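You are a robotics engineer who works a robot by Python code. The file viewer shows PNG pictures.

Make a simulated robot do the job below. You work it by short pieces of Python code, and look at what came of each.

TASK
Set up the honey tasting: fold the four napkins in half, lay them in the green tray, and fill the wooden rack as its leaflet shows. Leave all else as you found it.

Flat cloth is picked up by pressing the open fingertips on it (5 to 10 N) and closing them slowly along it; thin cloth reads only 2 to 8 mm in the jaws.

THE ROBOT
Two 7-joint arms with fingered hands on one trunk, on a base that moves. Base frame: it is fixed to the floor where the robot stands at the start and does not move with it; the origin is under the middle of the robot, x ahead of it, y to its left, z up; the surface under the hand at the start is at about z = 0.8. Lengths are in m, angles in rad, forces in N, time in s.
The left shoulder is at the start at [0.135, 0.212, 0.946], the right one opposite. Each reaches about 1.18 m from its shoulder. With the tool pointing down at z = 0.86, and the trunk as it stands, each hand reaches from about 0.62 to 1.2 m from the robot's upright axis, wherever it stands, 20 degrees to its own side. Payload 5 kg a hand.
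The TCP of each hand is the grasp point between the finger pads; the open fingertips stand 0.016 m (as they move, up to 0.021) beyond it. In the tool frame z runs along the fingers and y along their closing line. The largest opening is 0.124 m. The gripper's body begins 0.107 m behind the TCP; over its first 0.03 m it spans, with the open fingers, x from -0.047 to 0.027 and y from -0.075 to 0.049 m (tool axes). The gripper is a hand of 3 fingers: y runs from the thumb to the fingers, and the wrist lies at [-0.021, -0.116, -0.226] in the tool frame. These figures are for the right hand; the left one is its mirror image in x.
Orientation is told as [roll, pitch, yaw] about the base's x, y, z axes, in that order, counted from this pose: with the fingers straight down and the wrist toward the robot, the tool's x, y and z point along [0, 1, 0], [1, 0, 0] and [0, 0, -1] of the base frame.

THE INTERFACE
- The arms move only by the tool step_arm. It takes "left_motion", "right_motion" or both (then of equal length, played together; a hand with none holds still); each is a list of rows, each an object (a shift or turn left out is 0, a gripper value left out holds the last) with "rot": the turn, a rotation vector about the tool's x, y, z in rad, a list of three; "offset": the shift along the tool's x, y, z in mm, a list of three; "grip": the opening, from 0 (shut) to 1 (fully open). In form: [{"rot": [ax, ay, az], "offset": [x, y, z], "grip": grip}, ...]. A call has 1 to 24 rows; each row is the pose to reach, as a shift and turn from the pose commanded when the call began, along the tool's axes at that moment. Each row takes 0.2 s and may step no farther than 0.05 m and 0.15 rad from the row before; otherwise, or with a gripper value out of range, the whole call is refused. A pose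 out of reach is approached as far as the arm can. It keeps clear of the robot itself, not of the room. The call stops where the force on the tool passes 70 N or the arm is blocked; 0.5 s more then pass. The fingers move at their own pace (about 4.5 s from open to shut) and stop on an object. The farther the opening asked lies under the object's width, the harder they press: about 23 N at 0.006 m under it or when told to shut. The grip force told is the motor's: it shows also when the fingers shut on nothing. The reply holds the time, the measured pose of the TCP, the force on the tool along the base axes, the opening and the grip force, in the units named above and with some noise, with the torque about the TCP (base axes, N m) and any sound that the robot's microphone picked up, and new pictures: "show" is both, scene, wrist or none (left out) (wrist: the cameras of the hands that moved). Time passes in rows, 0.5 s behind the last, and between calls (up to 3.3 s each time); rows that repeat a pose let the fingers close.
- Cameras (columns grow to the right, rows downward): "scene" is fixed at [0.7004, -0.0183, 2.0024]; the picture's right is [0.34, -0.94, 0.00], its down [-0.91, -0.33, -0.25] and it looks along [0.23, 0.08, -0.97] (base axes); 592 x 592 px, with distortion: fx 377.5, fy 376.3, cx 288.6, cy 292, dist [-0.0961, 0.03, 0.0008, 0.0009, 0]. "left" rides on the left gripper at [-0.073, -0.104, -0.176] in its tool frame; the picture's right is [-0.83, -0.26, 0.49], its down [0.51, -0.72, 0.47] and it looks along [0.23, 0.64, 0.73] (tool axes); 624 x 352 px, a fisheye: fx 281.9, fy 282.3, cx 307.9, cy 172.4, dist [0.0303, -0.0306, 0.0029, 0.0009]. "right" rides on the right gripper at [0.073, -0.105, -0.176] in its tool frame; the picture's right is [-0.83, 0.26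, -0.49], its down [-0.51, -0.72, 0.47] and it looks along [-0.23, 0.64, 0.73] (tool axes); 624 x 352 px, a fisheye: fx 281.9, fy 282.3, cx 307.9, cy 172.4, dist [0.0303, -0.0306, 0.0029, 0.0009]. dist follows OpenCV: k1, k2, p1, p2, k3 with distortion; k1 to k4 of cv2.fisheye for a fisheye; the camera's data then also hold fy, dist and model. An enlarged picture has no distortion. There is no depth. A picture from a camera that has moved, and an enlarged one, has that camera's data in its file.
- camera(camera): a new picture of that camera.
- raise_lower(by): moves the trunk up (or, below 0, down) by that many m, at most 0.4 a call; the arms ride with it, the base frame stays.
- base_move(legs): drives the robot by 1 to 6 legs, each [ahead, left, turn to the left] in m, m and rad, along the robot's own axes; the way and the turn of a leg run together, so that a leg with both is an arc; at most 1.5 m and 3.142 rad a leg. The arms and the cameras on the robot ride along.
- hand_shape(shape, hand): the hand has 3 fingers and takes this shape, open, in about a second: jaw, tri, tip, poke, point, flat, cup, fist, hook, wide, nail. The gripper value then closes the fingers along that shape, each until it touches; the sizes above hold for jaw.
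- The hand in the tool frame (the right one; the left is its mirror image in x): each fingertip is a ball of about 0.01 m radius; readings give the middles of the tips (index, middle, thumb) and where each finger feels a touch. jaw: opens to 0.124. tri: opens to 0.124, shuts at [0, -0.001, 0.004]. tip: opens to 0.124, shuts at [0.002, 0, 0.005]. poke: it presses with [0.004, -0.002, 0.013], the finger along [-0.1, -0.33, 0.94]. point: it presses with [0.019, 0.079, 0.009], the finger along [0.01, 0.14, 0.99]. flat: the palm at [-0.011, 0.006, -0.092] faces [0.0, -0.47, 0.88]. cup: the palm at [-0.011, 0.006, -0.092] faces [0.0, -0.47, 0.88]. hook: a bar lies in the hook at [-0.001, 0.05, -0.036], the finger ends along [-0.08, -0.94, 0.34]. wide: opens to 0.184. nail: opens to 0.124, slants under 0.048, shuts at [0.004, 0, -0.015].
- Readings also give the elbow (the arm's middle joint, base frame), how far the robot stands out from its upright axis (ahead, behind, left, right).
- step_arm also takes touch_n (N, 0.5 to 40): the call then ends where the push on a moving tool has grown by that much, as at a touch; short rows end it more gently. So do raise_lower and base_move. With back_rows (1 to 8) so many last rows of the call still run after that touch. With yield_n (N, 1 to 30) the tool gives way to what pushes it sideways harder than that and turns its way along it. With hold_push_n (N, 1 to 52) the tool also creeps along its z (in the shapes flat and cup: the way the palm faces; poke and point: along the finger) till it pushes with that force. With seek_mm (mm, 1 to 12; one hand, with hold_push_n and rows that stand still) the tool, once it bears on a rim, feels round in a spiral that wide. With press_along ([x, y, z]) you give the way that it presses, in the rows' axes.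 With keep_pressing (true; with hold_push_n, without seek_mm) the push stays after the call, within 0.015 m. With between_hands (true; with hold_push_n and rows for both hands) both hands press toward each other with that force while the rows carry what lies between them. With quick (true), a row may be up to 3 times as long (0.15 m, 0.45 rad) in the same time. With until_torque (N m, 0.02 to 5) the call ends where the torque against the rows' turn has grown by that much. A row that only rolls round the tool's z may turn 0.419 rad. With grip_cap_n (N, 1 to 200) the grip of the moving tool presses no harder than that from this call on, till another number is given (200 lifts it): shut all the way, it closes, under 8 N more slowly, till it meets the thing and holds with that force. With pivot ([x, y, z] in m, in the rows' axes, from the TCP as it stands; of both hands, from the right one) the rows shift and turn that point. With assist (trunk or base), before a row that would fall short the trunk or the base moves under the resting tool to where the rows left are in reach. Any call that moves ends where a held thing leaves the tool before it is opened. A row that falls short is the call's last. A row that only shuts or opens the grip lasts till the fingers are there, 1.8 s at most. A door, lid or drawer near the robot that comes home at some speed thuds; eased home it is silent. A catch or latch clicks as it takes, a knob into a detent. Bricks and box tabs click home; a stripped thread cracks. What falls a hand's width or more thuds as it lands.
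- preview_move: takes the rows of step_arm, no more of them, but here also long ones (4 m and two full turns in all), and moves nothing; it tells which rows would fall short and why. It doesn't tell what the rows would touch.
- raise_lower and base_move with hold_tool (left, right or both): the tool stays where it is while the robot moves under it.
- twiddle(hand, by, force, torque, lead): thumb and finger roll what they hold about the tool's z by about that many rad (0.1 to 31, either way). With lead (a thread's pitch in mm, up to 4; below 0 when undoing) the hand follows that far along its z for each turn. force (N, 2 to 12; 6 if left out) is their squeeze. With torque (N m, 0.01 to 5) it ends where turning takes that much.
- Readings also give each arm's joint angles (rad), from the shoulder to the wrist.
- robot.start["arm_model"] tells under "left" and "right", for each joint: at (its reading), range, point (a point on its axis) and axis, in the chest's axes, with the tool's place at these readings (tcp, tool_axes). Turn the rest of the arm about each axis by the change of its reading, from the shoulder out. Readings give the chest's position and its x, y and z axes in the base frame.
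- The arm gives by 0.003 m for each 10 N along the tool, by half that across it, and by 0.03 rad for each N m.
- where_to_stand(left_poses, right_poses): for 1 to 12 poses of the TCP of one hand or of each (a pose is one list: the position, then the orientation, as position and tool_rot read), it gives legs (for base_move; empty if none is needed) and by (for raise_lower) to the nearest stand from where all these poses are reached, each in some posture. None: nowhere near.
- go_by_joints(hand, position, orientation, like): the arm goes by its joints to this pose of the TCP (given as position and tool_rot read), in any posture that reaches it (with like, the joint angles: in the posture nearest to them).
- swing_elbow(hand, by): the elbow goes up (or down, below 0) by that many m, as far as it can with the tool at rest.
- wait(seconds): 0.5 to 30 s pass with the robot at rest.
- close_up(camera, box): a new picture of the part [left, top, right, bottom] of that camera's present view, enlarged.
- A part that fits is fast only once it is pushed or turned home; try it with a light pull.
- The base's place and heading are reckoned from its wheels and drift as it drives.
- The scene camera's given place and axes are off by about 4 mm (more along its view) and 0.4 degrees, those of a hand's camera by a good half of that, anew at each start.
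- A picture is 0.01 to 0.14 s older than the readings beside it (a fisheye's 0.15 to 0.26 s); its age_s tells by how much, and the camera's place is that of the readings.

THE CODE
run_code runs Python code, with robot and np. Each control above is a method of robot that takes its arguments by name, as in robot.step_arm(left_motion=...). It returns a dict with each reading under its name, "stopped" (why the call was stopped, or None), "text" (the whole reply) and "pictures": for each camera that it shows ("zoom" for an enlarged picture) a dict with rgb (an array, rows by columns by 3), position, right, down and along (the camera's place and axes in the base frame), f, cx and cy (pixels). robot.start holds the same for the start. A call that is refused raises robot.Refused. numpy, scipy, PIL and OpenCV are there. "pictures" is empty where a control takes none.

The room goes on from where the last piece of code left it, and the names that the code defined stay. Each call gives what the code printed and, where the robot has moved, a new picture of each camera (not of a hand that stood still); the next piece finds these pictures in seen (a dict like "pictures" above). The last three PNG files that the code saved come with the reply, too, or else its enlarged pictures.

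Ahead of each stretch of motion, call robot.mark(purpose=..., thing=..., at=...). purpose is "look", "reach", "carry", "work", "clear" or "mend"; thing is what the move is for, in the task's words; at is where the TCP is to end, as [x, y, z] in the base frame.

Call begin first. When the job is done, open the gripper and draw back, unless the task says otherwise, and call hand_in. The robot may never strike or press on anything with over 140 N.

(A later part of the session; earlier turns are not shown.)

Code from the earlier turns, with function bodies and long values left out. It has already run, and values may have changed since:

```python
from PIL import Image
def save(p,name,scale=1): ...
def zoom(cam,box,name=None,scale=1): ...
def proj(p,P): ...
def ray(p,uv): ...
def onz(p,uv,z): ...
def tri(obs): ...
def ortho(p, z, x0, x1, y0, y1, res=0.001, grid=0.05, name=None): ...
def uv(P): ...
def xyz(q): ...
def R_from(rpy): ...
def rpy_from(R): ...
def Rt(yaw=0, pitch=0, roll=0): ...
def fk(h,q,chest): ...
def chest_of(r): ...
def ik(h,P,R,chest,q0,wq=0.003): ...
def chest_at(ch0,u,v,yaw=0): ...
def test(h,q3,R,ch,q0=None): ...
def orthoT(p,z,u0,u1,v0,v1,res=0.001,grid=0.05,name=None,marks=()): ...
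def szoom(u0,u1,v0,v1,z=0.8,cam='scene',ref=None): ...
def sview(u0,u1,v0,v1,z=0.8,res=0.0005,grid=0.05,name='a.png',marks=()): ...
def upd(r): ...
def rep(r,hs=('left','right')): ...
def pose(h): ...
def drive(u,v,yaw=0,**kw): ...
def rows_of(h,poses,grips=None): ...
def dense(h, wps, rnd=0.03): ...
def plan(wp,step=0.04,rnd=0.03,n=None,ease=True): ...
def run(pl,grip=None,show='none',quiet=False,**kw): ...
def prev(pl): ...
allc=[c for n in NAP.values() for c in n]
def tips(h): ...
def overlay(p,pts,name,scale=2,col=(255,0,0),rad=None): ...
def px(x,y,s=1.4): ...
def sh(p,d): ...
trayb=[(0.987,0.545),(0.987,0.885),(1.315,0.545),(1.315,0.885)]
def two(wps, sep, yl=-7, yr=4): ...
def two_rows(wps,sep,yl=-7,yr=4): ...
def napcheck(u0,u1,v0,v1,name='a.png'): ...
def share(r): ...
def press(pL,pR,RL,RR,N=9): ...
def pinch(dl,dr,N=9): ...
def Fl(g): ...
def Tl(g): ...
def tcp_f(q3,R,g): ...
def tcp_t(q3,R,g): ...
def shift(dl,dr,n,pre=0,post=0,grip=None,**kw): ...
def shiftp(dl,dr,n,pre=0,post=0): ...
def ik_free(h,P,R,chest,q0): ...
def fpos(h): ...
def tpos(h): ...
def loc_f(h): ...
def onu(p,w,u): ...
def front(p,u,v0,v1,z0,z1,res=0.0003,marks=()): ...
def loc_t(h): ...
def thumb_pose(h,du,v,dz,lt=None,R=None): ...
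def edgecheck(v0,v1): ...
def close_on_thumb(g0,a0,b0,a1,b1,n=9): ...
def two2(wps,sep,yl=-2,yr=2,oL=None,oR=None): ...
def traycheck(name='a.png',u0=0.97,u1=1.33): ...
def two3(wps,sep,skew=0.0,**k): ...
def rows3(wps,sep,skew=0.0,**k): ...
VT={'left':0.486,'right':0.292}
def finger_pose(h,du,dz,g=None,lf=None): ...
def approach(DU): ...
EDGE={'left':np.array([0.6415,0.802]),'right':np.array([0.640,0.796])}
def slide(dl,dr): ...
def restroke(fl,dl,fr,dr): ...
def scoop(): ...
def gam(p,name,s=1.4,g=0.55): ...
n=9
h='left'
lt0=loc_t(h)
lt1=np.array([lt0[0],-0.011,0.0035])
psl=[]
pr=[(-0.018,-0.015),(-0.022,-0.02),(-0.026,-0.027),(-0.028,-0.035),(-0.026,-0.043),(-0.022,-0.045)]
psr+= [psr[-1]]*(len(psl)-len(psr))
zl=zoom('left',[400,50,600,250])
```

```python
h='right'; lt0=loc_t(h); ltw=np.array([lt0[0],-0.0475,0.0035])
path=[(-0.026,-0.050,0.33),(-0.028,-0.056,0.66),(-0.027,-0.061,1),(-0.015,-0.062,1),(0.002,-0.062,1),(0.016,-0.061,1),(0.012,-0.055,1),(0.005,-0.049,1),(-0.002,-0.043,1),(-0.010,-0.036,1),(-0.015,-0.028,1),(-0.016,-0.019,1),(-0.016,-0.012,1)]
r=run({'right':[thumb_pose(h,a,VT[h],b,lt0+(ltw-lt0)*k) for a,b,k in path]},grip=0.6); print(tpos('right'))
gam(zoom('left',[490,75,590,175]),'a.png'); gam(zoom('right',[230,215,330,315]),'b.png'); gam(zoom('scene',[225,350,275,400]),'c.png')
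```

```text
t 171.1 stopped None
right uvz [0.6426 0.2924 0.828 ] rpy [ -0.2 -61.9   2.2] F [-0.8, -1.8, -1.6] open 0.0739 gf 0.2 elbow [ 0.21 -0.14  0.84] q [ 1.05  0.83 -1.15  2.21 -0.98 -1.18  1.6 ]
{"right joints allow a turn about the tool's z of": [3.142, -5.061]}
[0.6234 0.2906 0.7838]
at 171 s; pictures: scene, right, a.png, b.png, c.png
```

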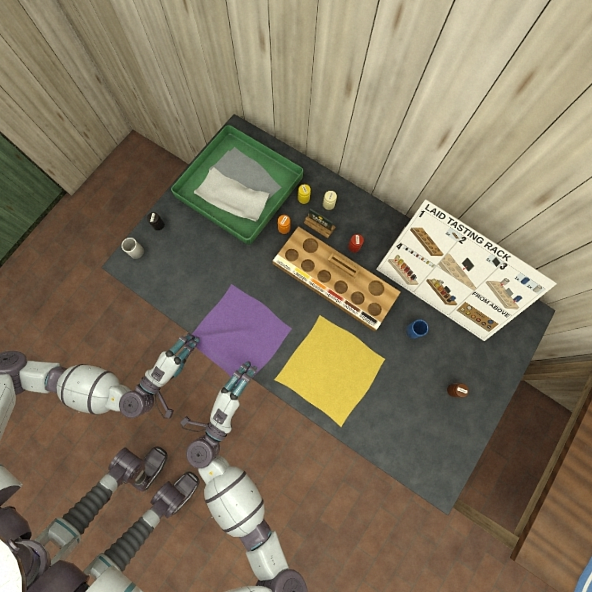

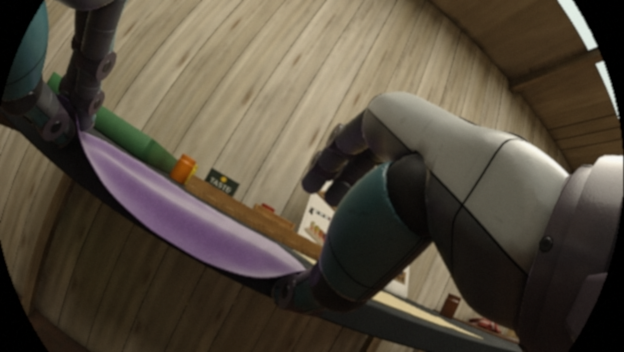

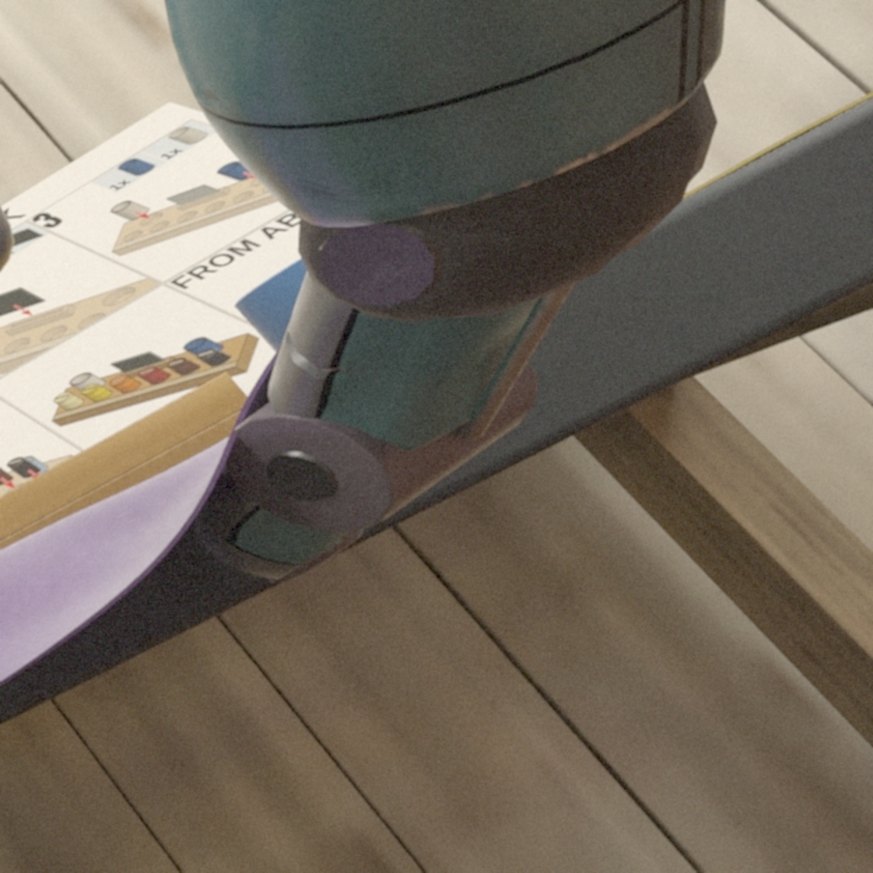

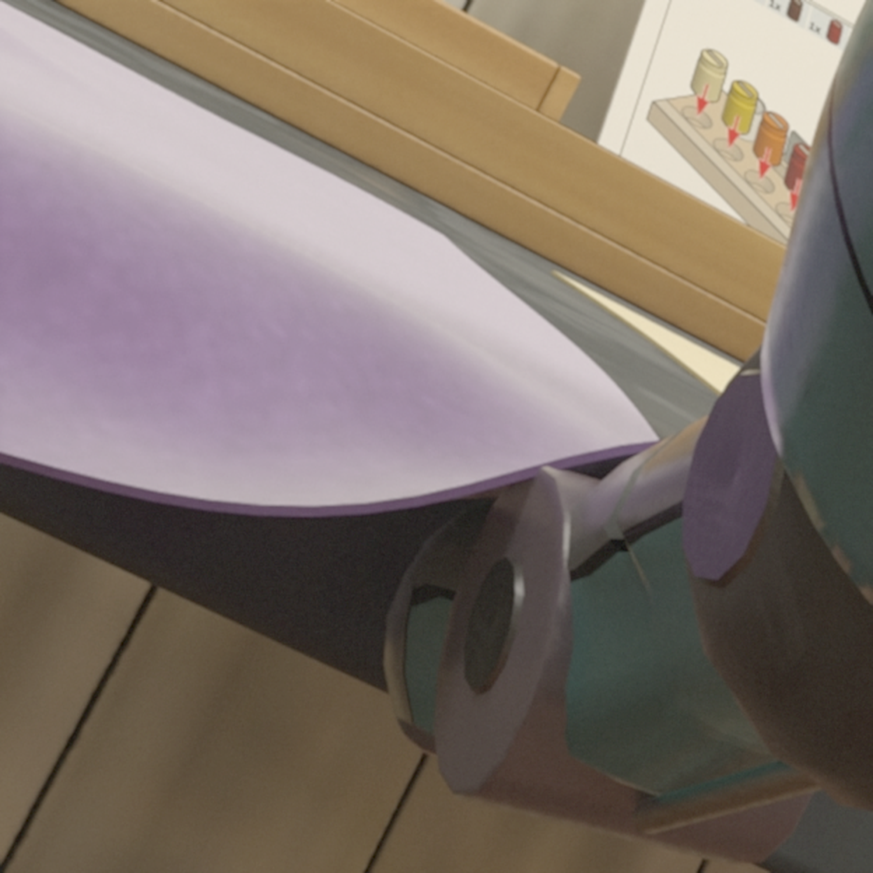

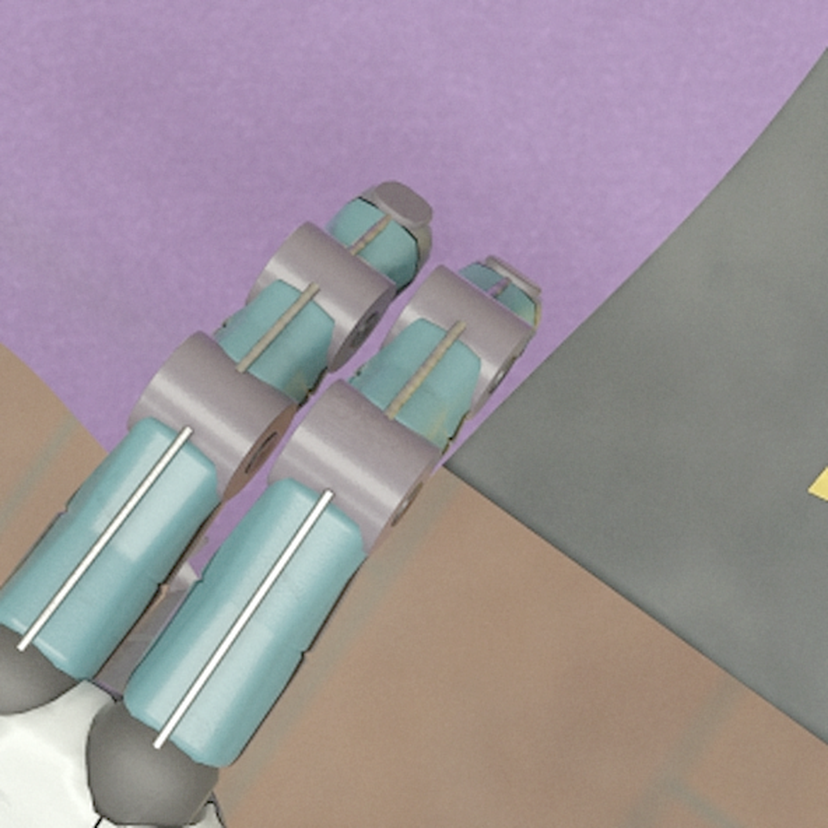

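```python
robot.mark(purpose='work',thing='purple napkin',at=list(xyz([0.62,0.292,0.806])))
n=13; h='right'; lt0=loc_t(h); lt1=np.array([lt0[0],-0.011,0.0035]); ps=[]
for i in range(n+3):
    t=min((i+1)/n,1); ps.append(thumb_pose(h,-0.0165-0.007*t,VT[h],-0.012+0.010*t,lt0+(lt1-lt0)*t))
r=run({'right':ps},grip=0.0); print(r['right_fingertips'])
edgecheck(0.23,0.57)
```

```text
t 174.6 stopped None
right uvz [0.6192 0.2938 0.8054] rpy [  0.4 -62.4   1.2] F [0.0, -0.9, -1.2] open 0.0 gf 23.3 elbow [ 0.2  -0.14  0.84] q [ 1.    0.83 -1.18  2.21 -1.06 -1.21  1.64]
{'left_mean force': [1.02, -3.09, 0.13], 'right_mean force': [-0.28, -1.58, -1.22], "right joints allow a turn about the tool's z of": [3.142, -5.061]}
[[0.0072, 0.0051, 0.005], [-0.0159, 0.0024, 0.005], [-0.0018, -0.0101, 0.0044]]
at 175 s; pictures: scene, right, a.png, b.png, c.png
```

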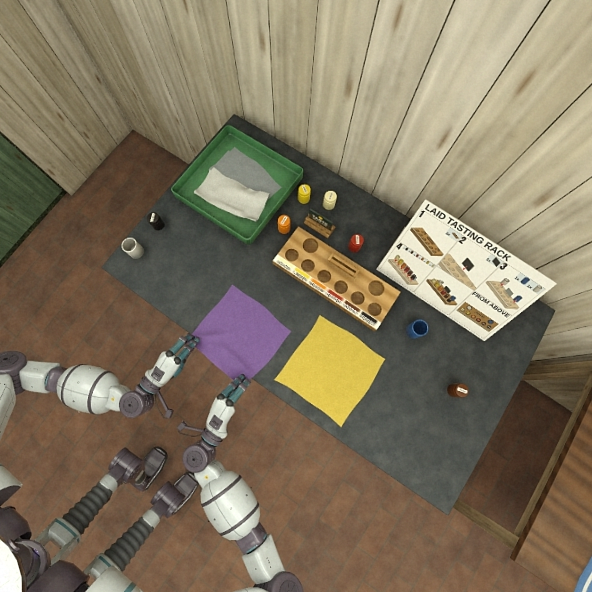

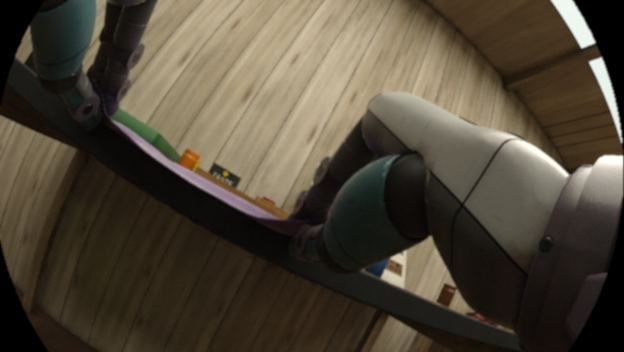

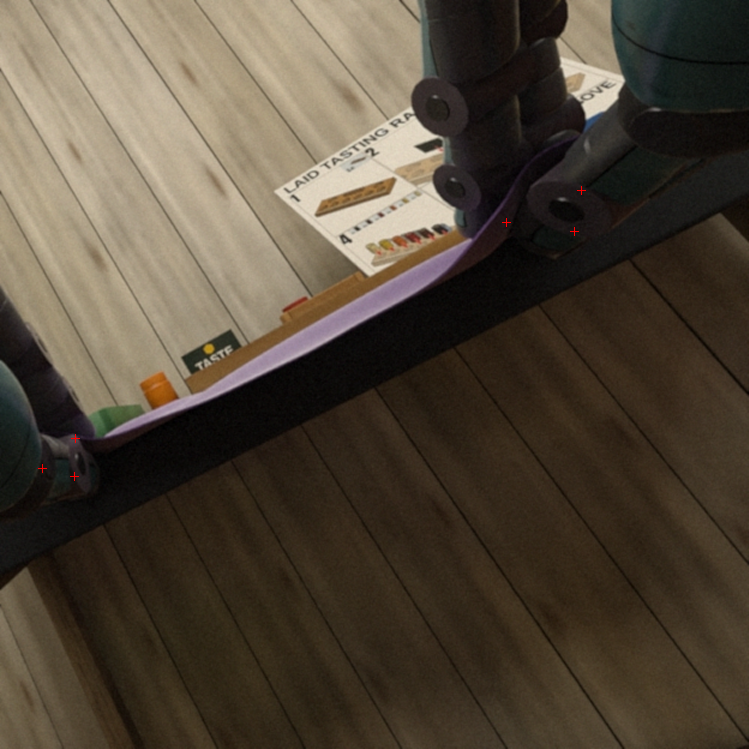

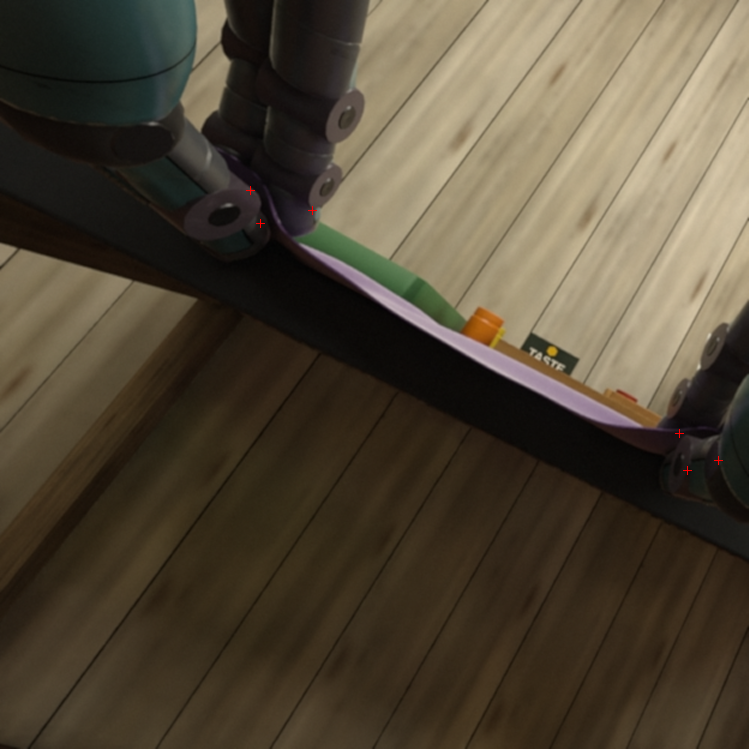

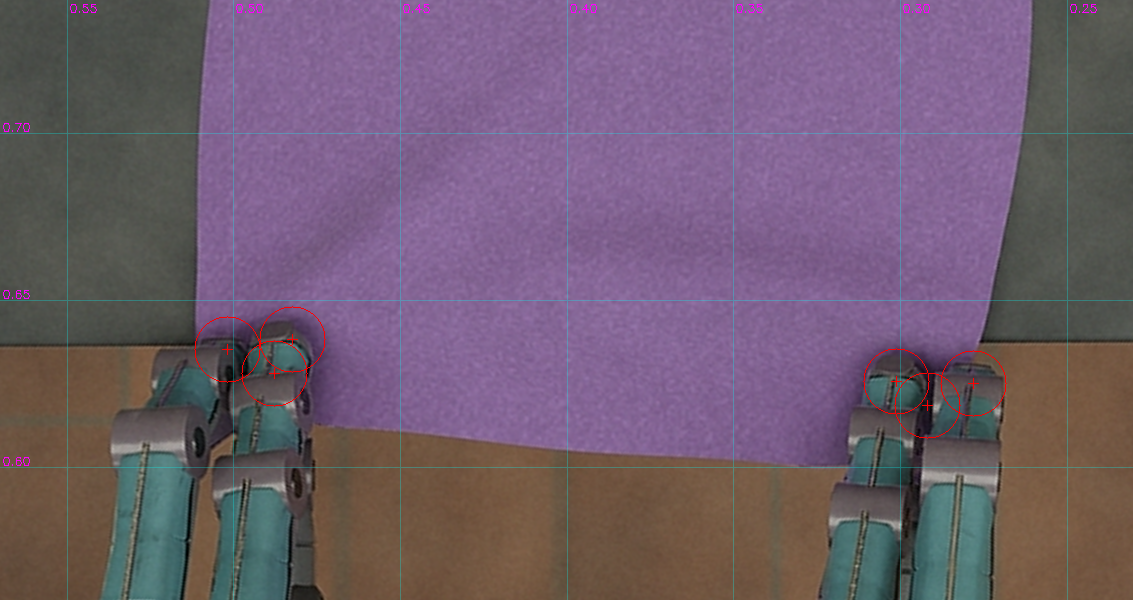

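```python
robot.mark(purpose='carry',thing='purple napkin',at=list(xyz([1.16,0.715,1.06])))
OFFL=np.array([0.005,-0.006,0.003]); OFFR=np.array([0.0,-0.004,-0.003])
pl=plan(two2([(0.620,0.395,0.87,-58),(0.69,0.395,1.01,-42),(0.80,0.395,1.12,-25)],0.190),step=0.03,rnd=0.03)
r=prev(pl)
if 'every row is in reach' in r['text']:
    r=run(pl)
    if not r['stopped']:
        r=drive(0.23,0.715); rep(r)
        zl=zoom('left',[200,0,624,352]); zr=zoom('right',[0,0,424,352])
        a=orthoT(zl,0.803,0.78,1.40,0.22,0.95,0.0011,0.05,None,allc+trayb)
        b=orthoT(zr,0.797,0.78,1.40,0.22,0.95,0.0011,0.05,None,allc+trayb)
        Image.fromarray(np.hstack([a,b])).save('a.png')
```

```text
every row is in reach
left fingertips at the last pose, as now bent (base frame): [[0.913, 0.249, 1.12], [0.913, 0.27, 1.118], [0.898, 0.26, 1.114]]
right fingertips at the last pose, as now bent (base frame): [[0.858, 0.078, 1.113], [0.851, 0.057, 1.112], [0.842, 0.073, 1.108]]
t 178.8 stopped None
left uvz [0.8055 0.4847 1.122 ] rpy [ -0.1 -25.   -2.2] F [0.2, -2.9, -0.7] open 0.0 gf 22.9 elbow [0.44 0.83 1.02] q [ 1.77  0.54 -0.79  1.92  0.48 -1.57  0.83]
right uvz [0.8006 0.2935 1.1152] rpy [  0.2 -24.8   2.2] F [0.4, 0.7, -0.2] open 0.0 gf 23.1 elbow [ 0.43 -0.07  1.03] q [ 1.8   0.62 -0.85  1.94  0.53 -1.52  0.88]
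{"left joints allow a turn about the tool's z of": [3.84, -0.698], "right joints allow a turn about the tool's z of": [0.698, -3.84]}
base [0.2284 0.7168 0.    ] 0.006780162130354871
t 182.9 stopped None
left uvz [1.0843 0.8008 1.1218] rpy [ -0.1 -24.9  -2.3] F [0.2, -2.6, -0.7] open 0.0 gf 22.8 elbow [0.72 1.15 1.02] q [ 1.77  0.54 -0.79  1.92  0.48 -1.57  0.83]
right uvz [1.0796 0.61   1.1151] rpy [  0.2 -24.8   2.1] F [0.1, 0.5, -0.3] open 0.0 gf 22.3 elbow [0.71 0.25 1.04] q [ 1.8   0.62 -0.85  1.94  0.53 -1.52  0.88]
at 185 s; pictures: scene, right, left, a.png
```

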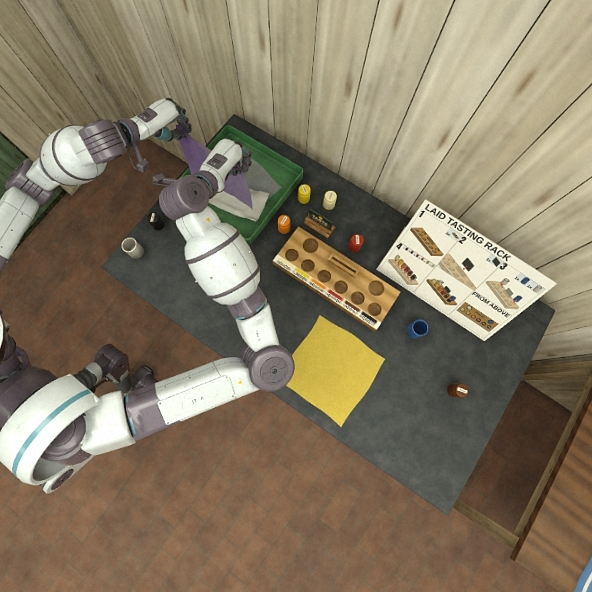

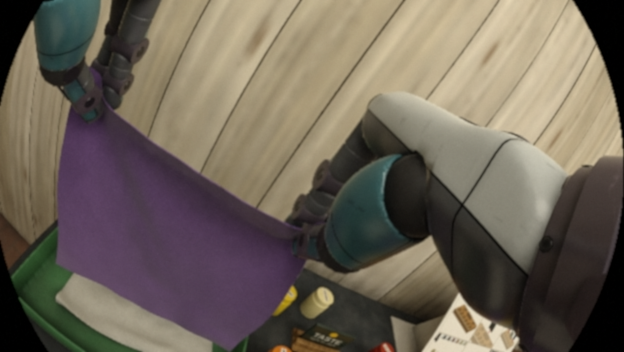

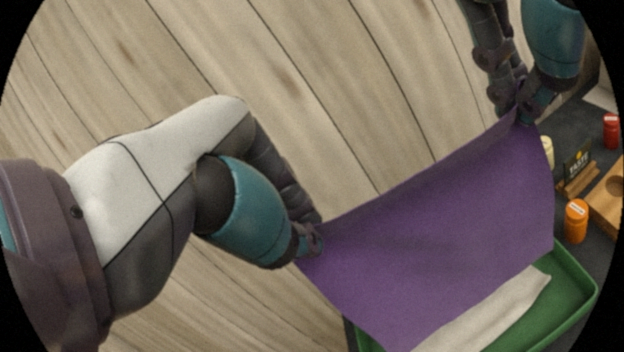

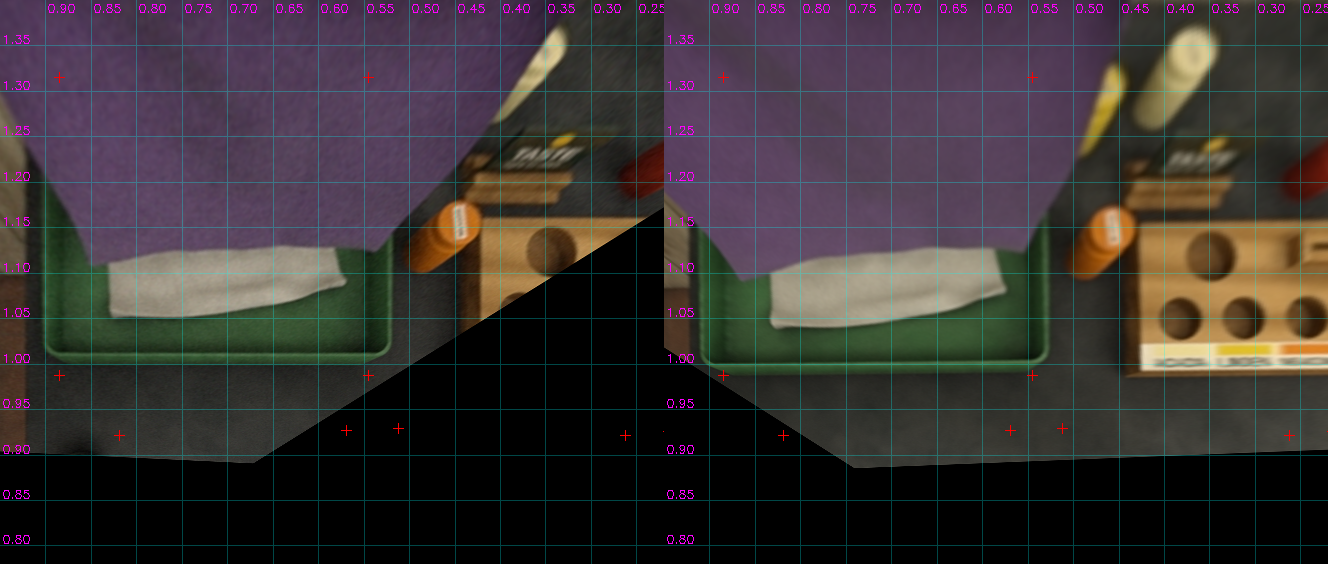

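```python
OFFL=np.array([0.012,-0.004,0.003]); OFFR=np.array([0.002,-0.002,-0.003])
robot.mark(purpose='work',thing='purple napkin',at=list(xyz([1.195,0.715,0.84])))
pl=plan(two2([(1.135,0.715,1.095,-18),(1.16,0.715,1.06,-12),(1.186,0.715,1.035,-10),(1.292,0.715,0.93,-10)],0.190),step=0.017,rnd=0.012)
print(len(pl['left'])); r=prev(pl)
if 'every row is in reach' in r['text']:
    r=run(pl,show='both'); traycheck()
```

```text
21
every row is in reach
left fingertips at the last pose, as now bent (base frame): [[1.478, 0.428, 0.929], [1.478, 0.45, 0.929], [1.462, 0.44, 0.928]]
right fingertips at the last pose, as now bent (base frame): [[1.416, 0.264, 0.923], [1.411, 0.239, 0.923], [1.402, 0.255, 0.922]]
t 189.5 stopped None
left uvz [1.3041 0.8059 0.9337] rpy [  0.1 -10.   -2.1] F [-0.4, -2.3, -0.1] open 0.0 gf 22.8 elbow [0.77 1.03 1.02] q [ 1.82  0.26 -0.87  1.02  0.56 -1.16  0.52]
right uvz [1.2935 0.6162 0.9278] rpy [  0.1 -10.    1.8] F [0.2, 0.6, 0.2] open 0.0 gf 22.8 elbow [0.76 0.38 1.02] q [ 1.82  0.32 -0.94  1.07  0.6  -1.15  0.58]
{"left joints allow a turn about the tool's z of": [1.047, -1.222], "right joints allow a turn about the tool's z of": [1.047, -1.222]}
at 190 s; pictures: scene, right, left, a.png
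```

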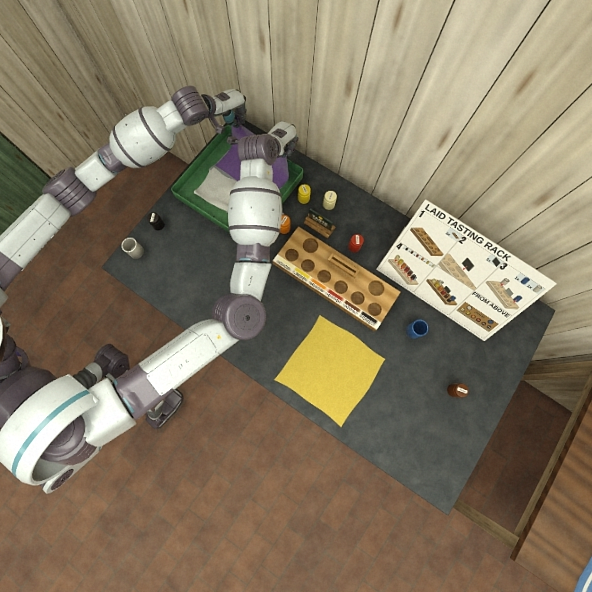

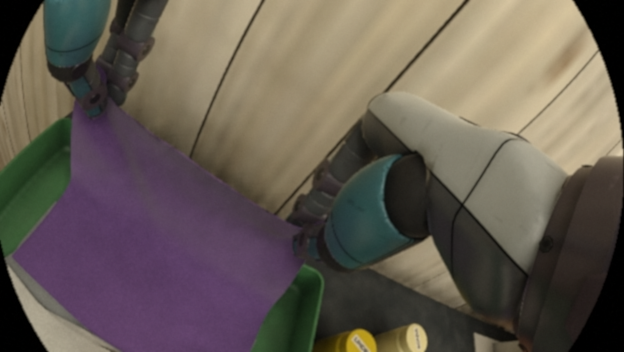

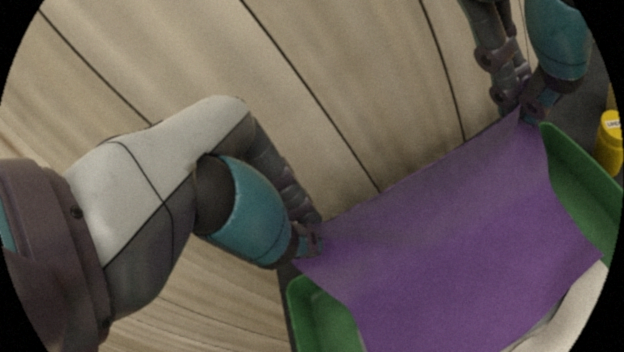

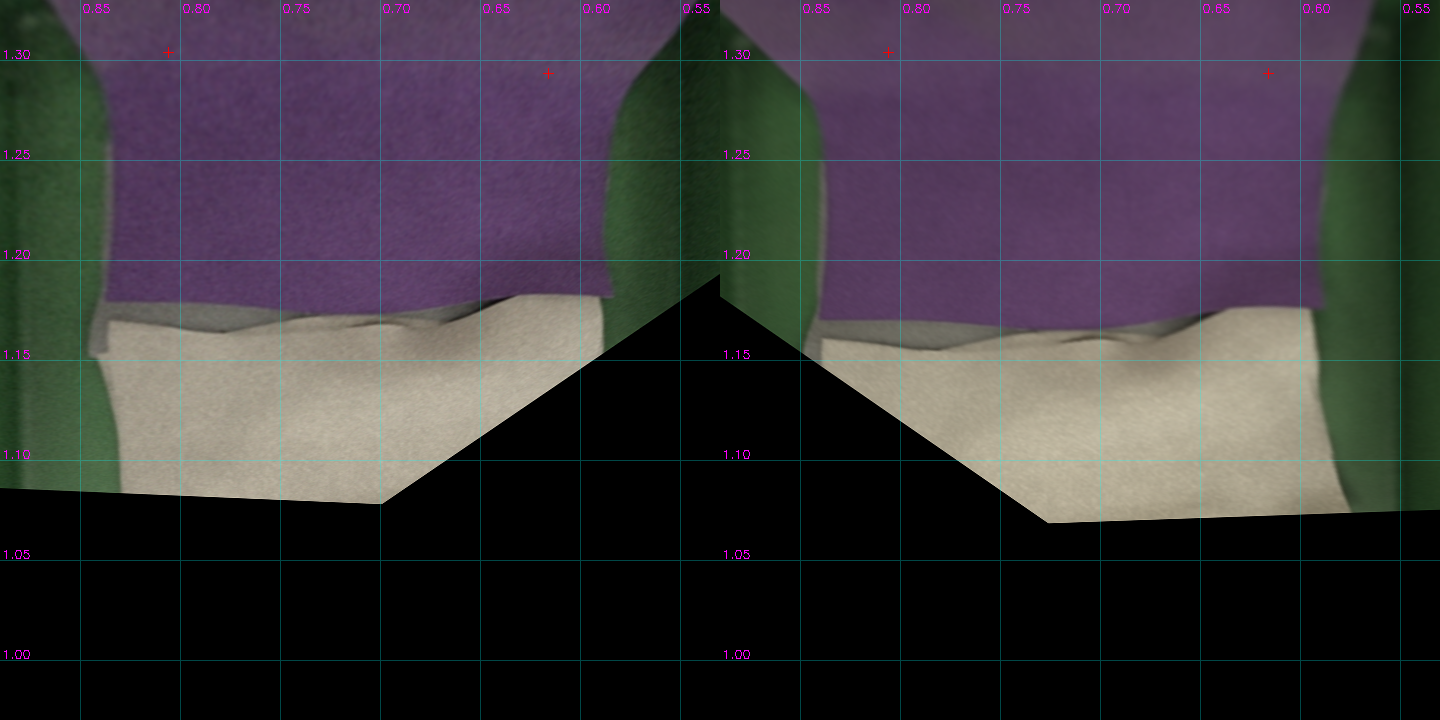

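```python
pl=plan(two3([(1.28,0.715,0.922,-16),(1.235,0.715,0.89,-28),(1.192,0.715,0.845,-36)],0.190,skew=0.006),n=15,rnd=0.015)
r=prev(pl)
if 'every row is in reach' in r['text']:
    r=run(pl,show='both'); traycheck(); sview(0.97,1.33,0.53,0.89,z=0.82,name='b.png')
```

```text
every row is in reach
left fingertips at the last pose, as now bent (base frame): [[1.38, 0.456, 0.848], [1.38, 0.477, 0.845], [1.366, 0.467, 0.839]]
right fingertips at the last pose, as now bent (base frame): [[1.324, 0.29, 0.839], [1.32, 0.264, 0.839], [1.313, 0.28, 0.834]]
t 193.4 stopped None
left uvz [1.2007 0.8073 0.8477] rpy [ -0.2 -35.9  -1.9] F [0.3, -3.3, -1.2] open 0.0 gf 23.0 elbow [0.65 1.13 0.87] q [ 1.4   0.49 -0.87  1.61 -0.05 -0.94  0.98]
right uvz [1.1976 0.6173 0.8416] rpy [ -0.1 -35.8   2.2] F [0.0, 0.4, -0.9] open 0.0 gf 23.3 elbow [0.65 0.29 0.89] q [ 1.44  0.53 -0.94  1.62 -0.04 -0.93  1.04]
{"left joints allow a turn about the tool's z of": [1.047, -1.571], "right joints allow a turn about the tool's z of": [1.571, -1.047]}
at 193 s; pictures: scene, right, left, a.png, b.png
```

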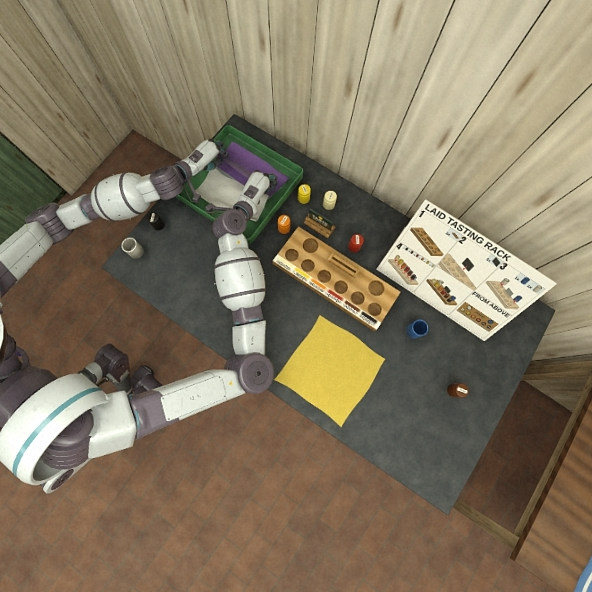

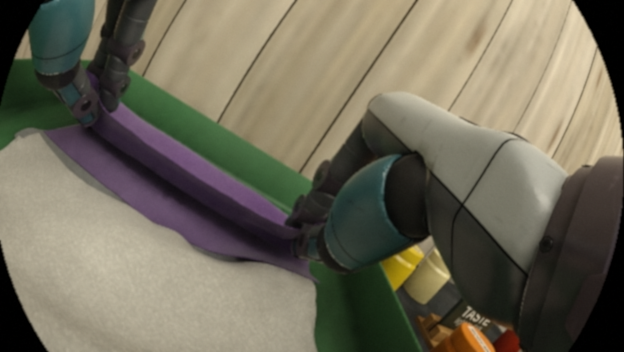

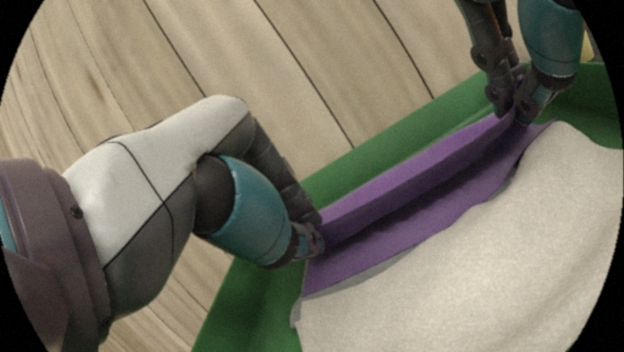

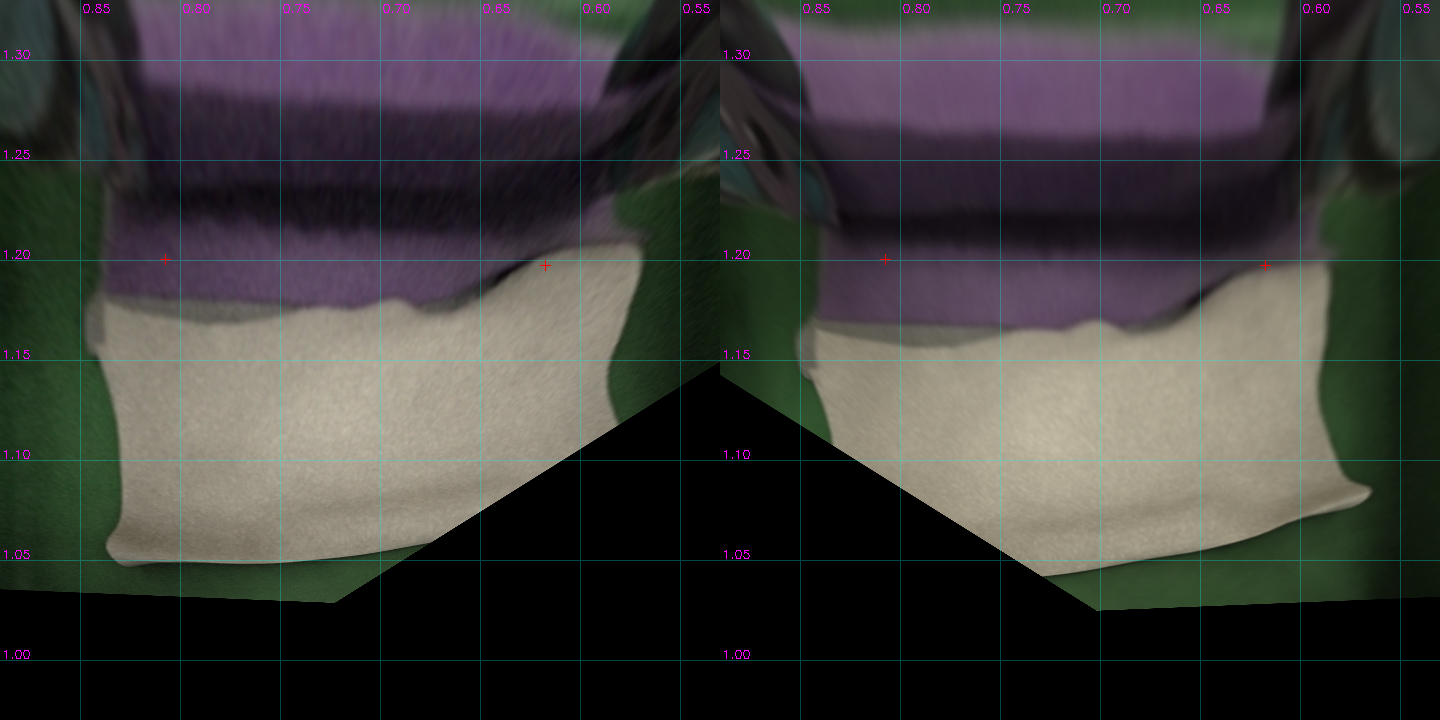

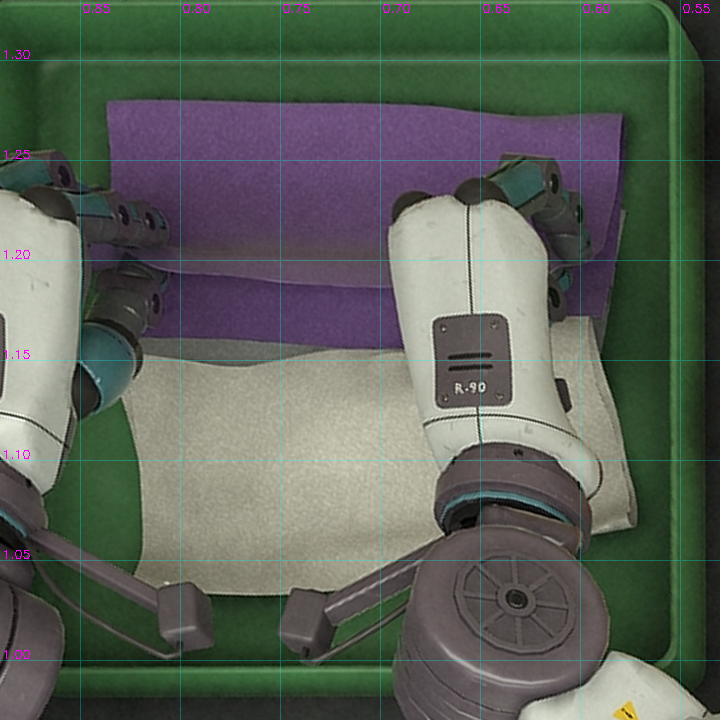

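```python
robot.mark(purpose='clear',thing='purple napkin',at=list(xyz([1.08,0.715,0.97])))
w=[(1.190,0.715,0.845,-36),(1.189,0.715,0.847,-35),(1.187,0.715,0.849,-34),(1.185,0.715,0.851,-33),(1.182,0.715,0.853,-32),(1.177,0.715,0.856,-31),
   (1.168,0.715,0.861,-30),(1.156,0.715,0.872,-29),(1.142,0.715,0.89,-28),(1.125,0.715,0.915,-27),(1.105,0.715,0.94,-26),(1.085,0.715,0.96,-25),(1.07,0.715,0.97,-25)]
pl=rows3(w,0.190,0.006)
r=prev(pl)
if 'every row is in reach' in r['text']:
    r=run(pl,grip=[0.25]*6+[0.55]*7,show='both'); traycheck()
```

```text
every row is in reach
left fingertips at the last pose, as now bent (base frame): [[1.262, 0.488, 0.971], [1.262, 0.509, 0.969], [1.247, 0.499, 0.965]]
right fingertips at the last pose, as now bent (base frame): [[1.204, 0.323, 0.964], [1.2, 0.297, 0.964], [1.192, 0.313, 0.959]]
t 196.6 stopped None
left uvz [1.0797 0.8073 0.9724] rpy [  0.  -25.1  -2.1] F [0.6, -1.4, -0.7] open 0.0655 gf 0.1 elbow [0.67 1.17 0.93] q [ 1.52  0.58 -0.82  1.97  0.3  -1.42  0.88]
right uvz [1.0752 0.6175 0.9667] rpy [ -0.1 -25.4   1.7] F [-0.4, -1.1, -0.6] open 0.0655 gf 0.0 elbow [0.66 0.24 0.94] q [ 1.56  0.64 -0.9   1.99  0.31 -1.39  0.95]
{"left joints allow a turn about the tool's z of": [4.014, -0.873], "right joints allow a turn about the tool's z of": [0.873, -4.014]}
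at 197 s; pictures: scene, right, left, a.png
```

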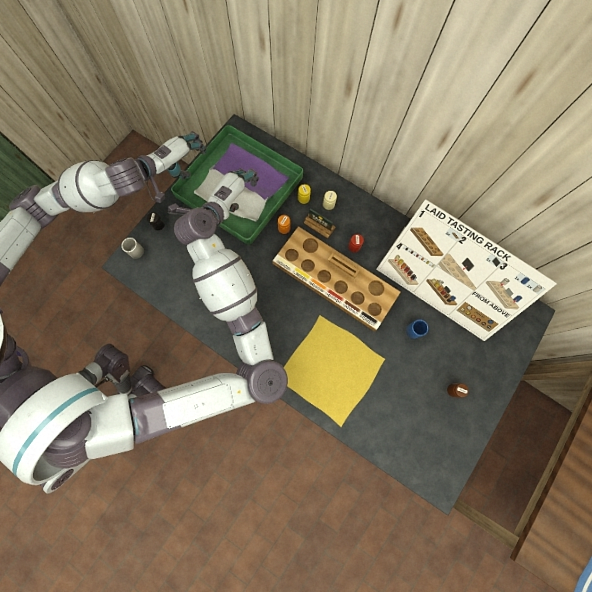

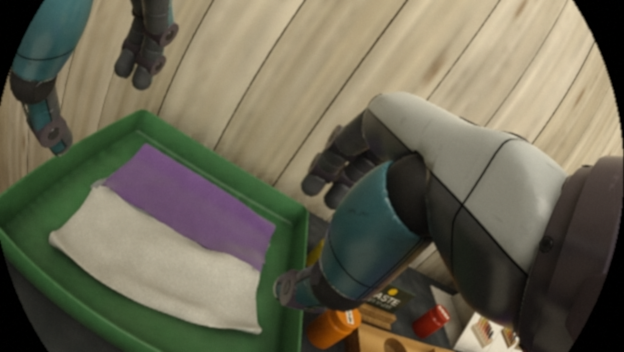

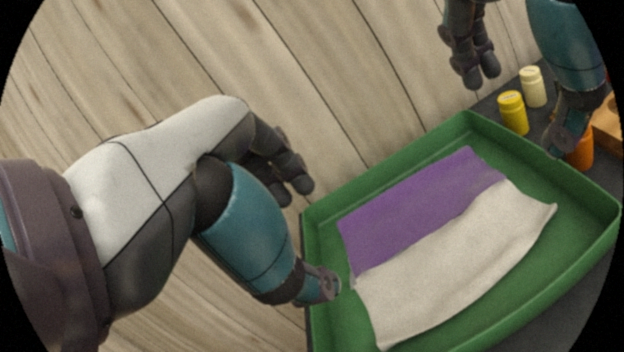

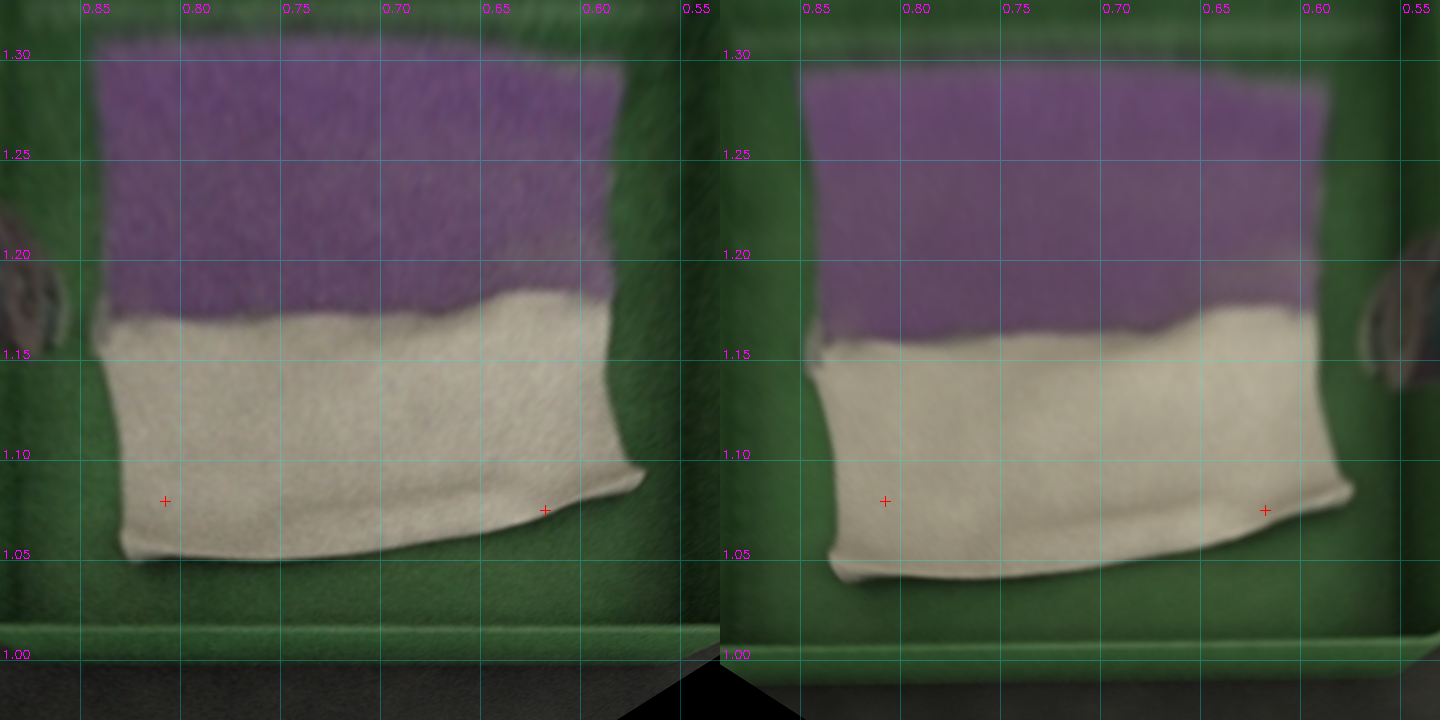

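```python
robot.mark(purpose='reach',thing='yellow napkin',at=list(xyz([0.70,0.09,0.785])))
r=drive(-0.05,0.09); rep(r)
napcheck(0.60,0.98,-0.10,0.27,'a.png')
sview(0.97,1.33,0.53,0.89,z=0.815,name='b.png');
```

```text
base [-0.0444  0.0699  0.    ] 0.5224421777480962
t 203.1 stopped None
left uvz [0.8013 0.1661 0.973 ] rpy [  0.  -25.1  -1.7] F [0.5, -1.6, -0.4] open 0.0655 gf 0.1 elbow [0.39 0.52 0.93] q [ 1.52  0.58 -0.82  1.97  0.3  -1.42  0.88]
right uvz [ 0.7984 -0.0235  0.9671] rpy [ -0.1 -25.4   2. ] F [-0.1, -1.0, -0.4] open 0.0655 gf 0.2 elbow [ 0.39 -0.4   0.95] q [ 1.56  0.64 -0.9   1.99  0.31 -1.39  0.95]
at 203 s; pictures: scene, right, left, a.png, b.png
```

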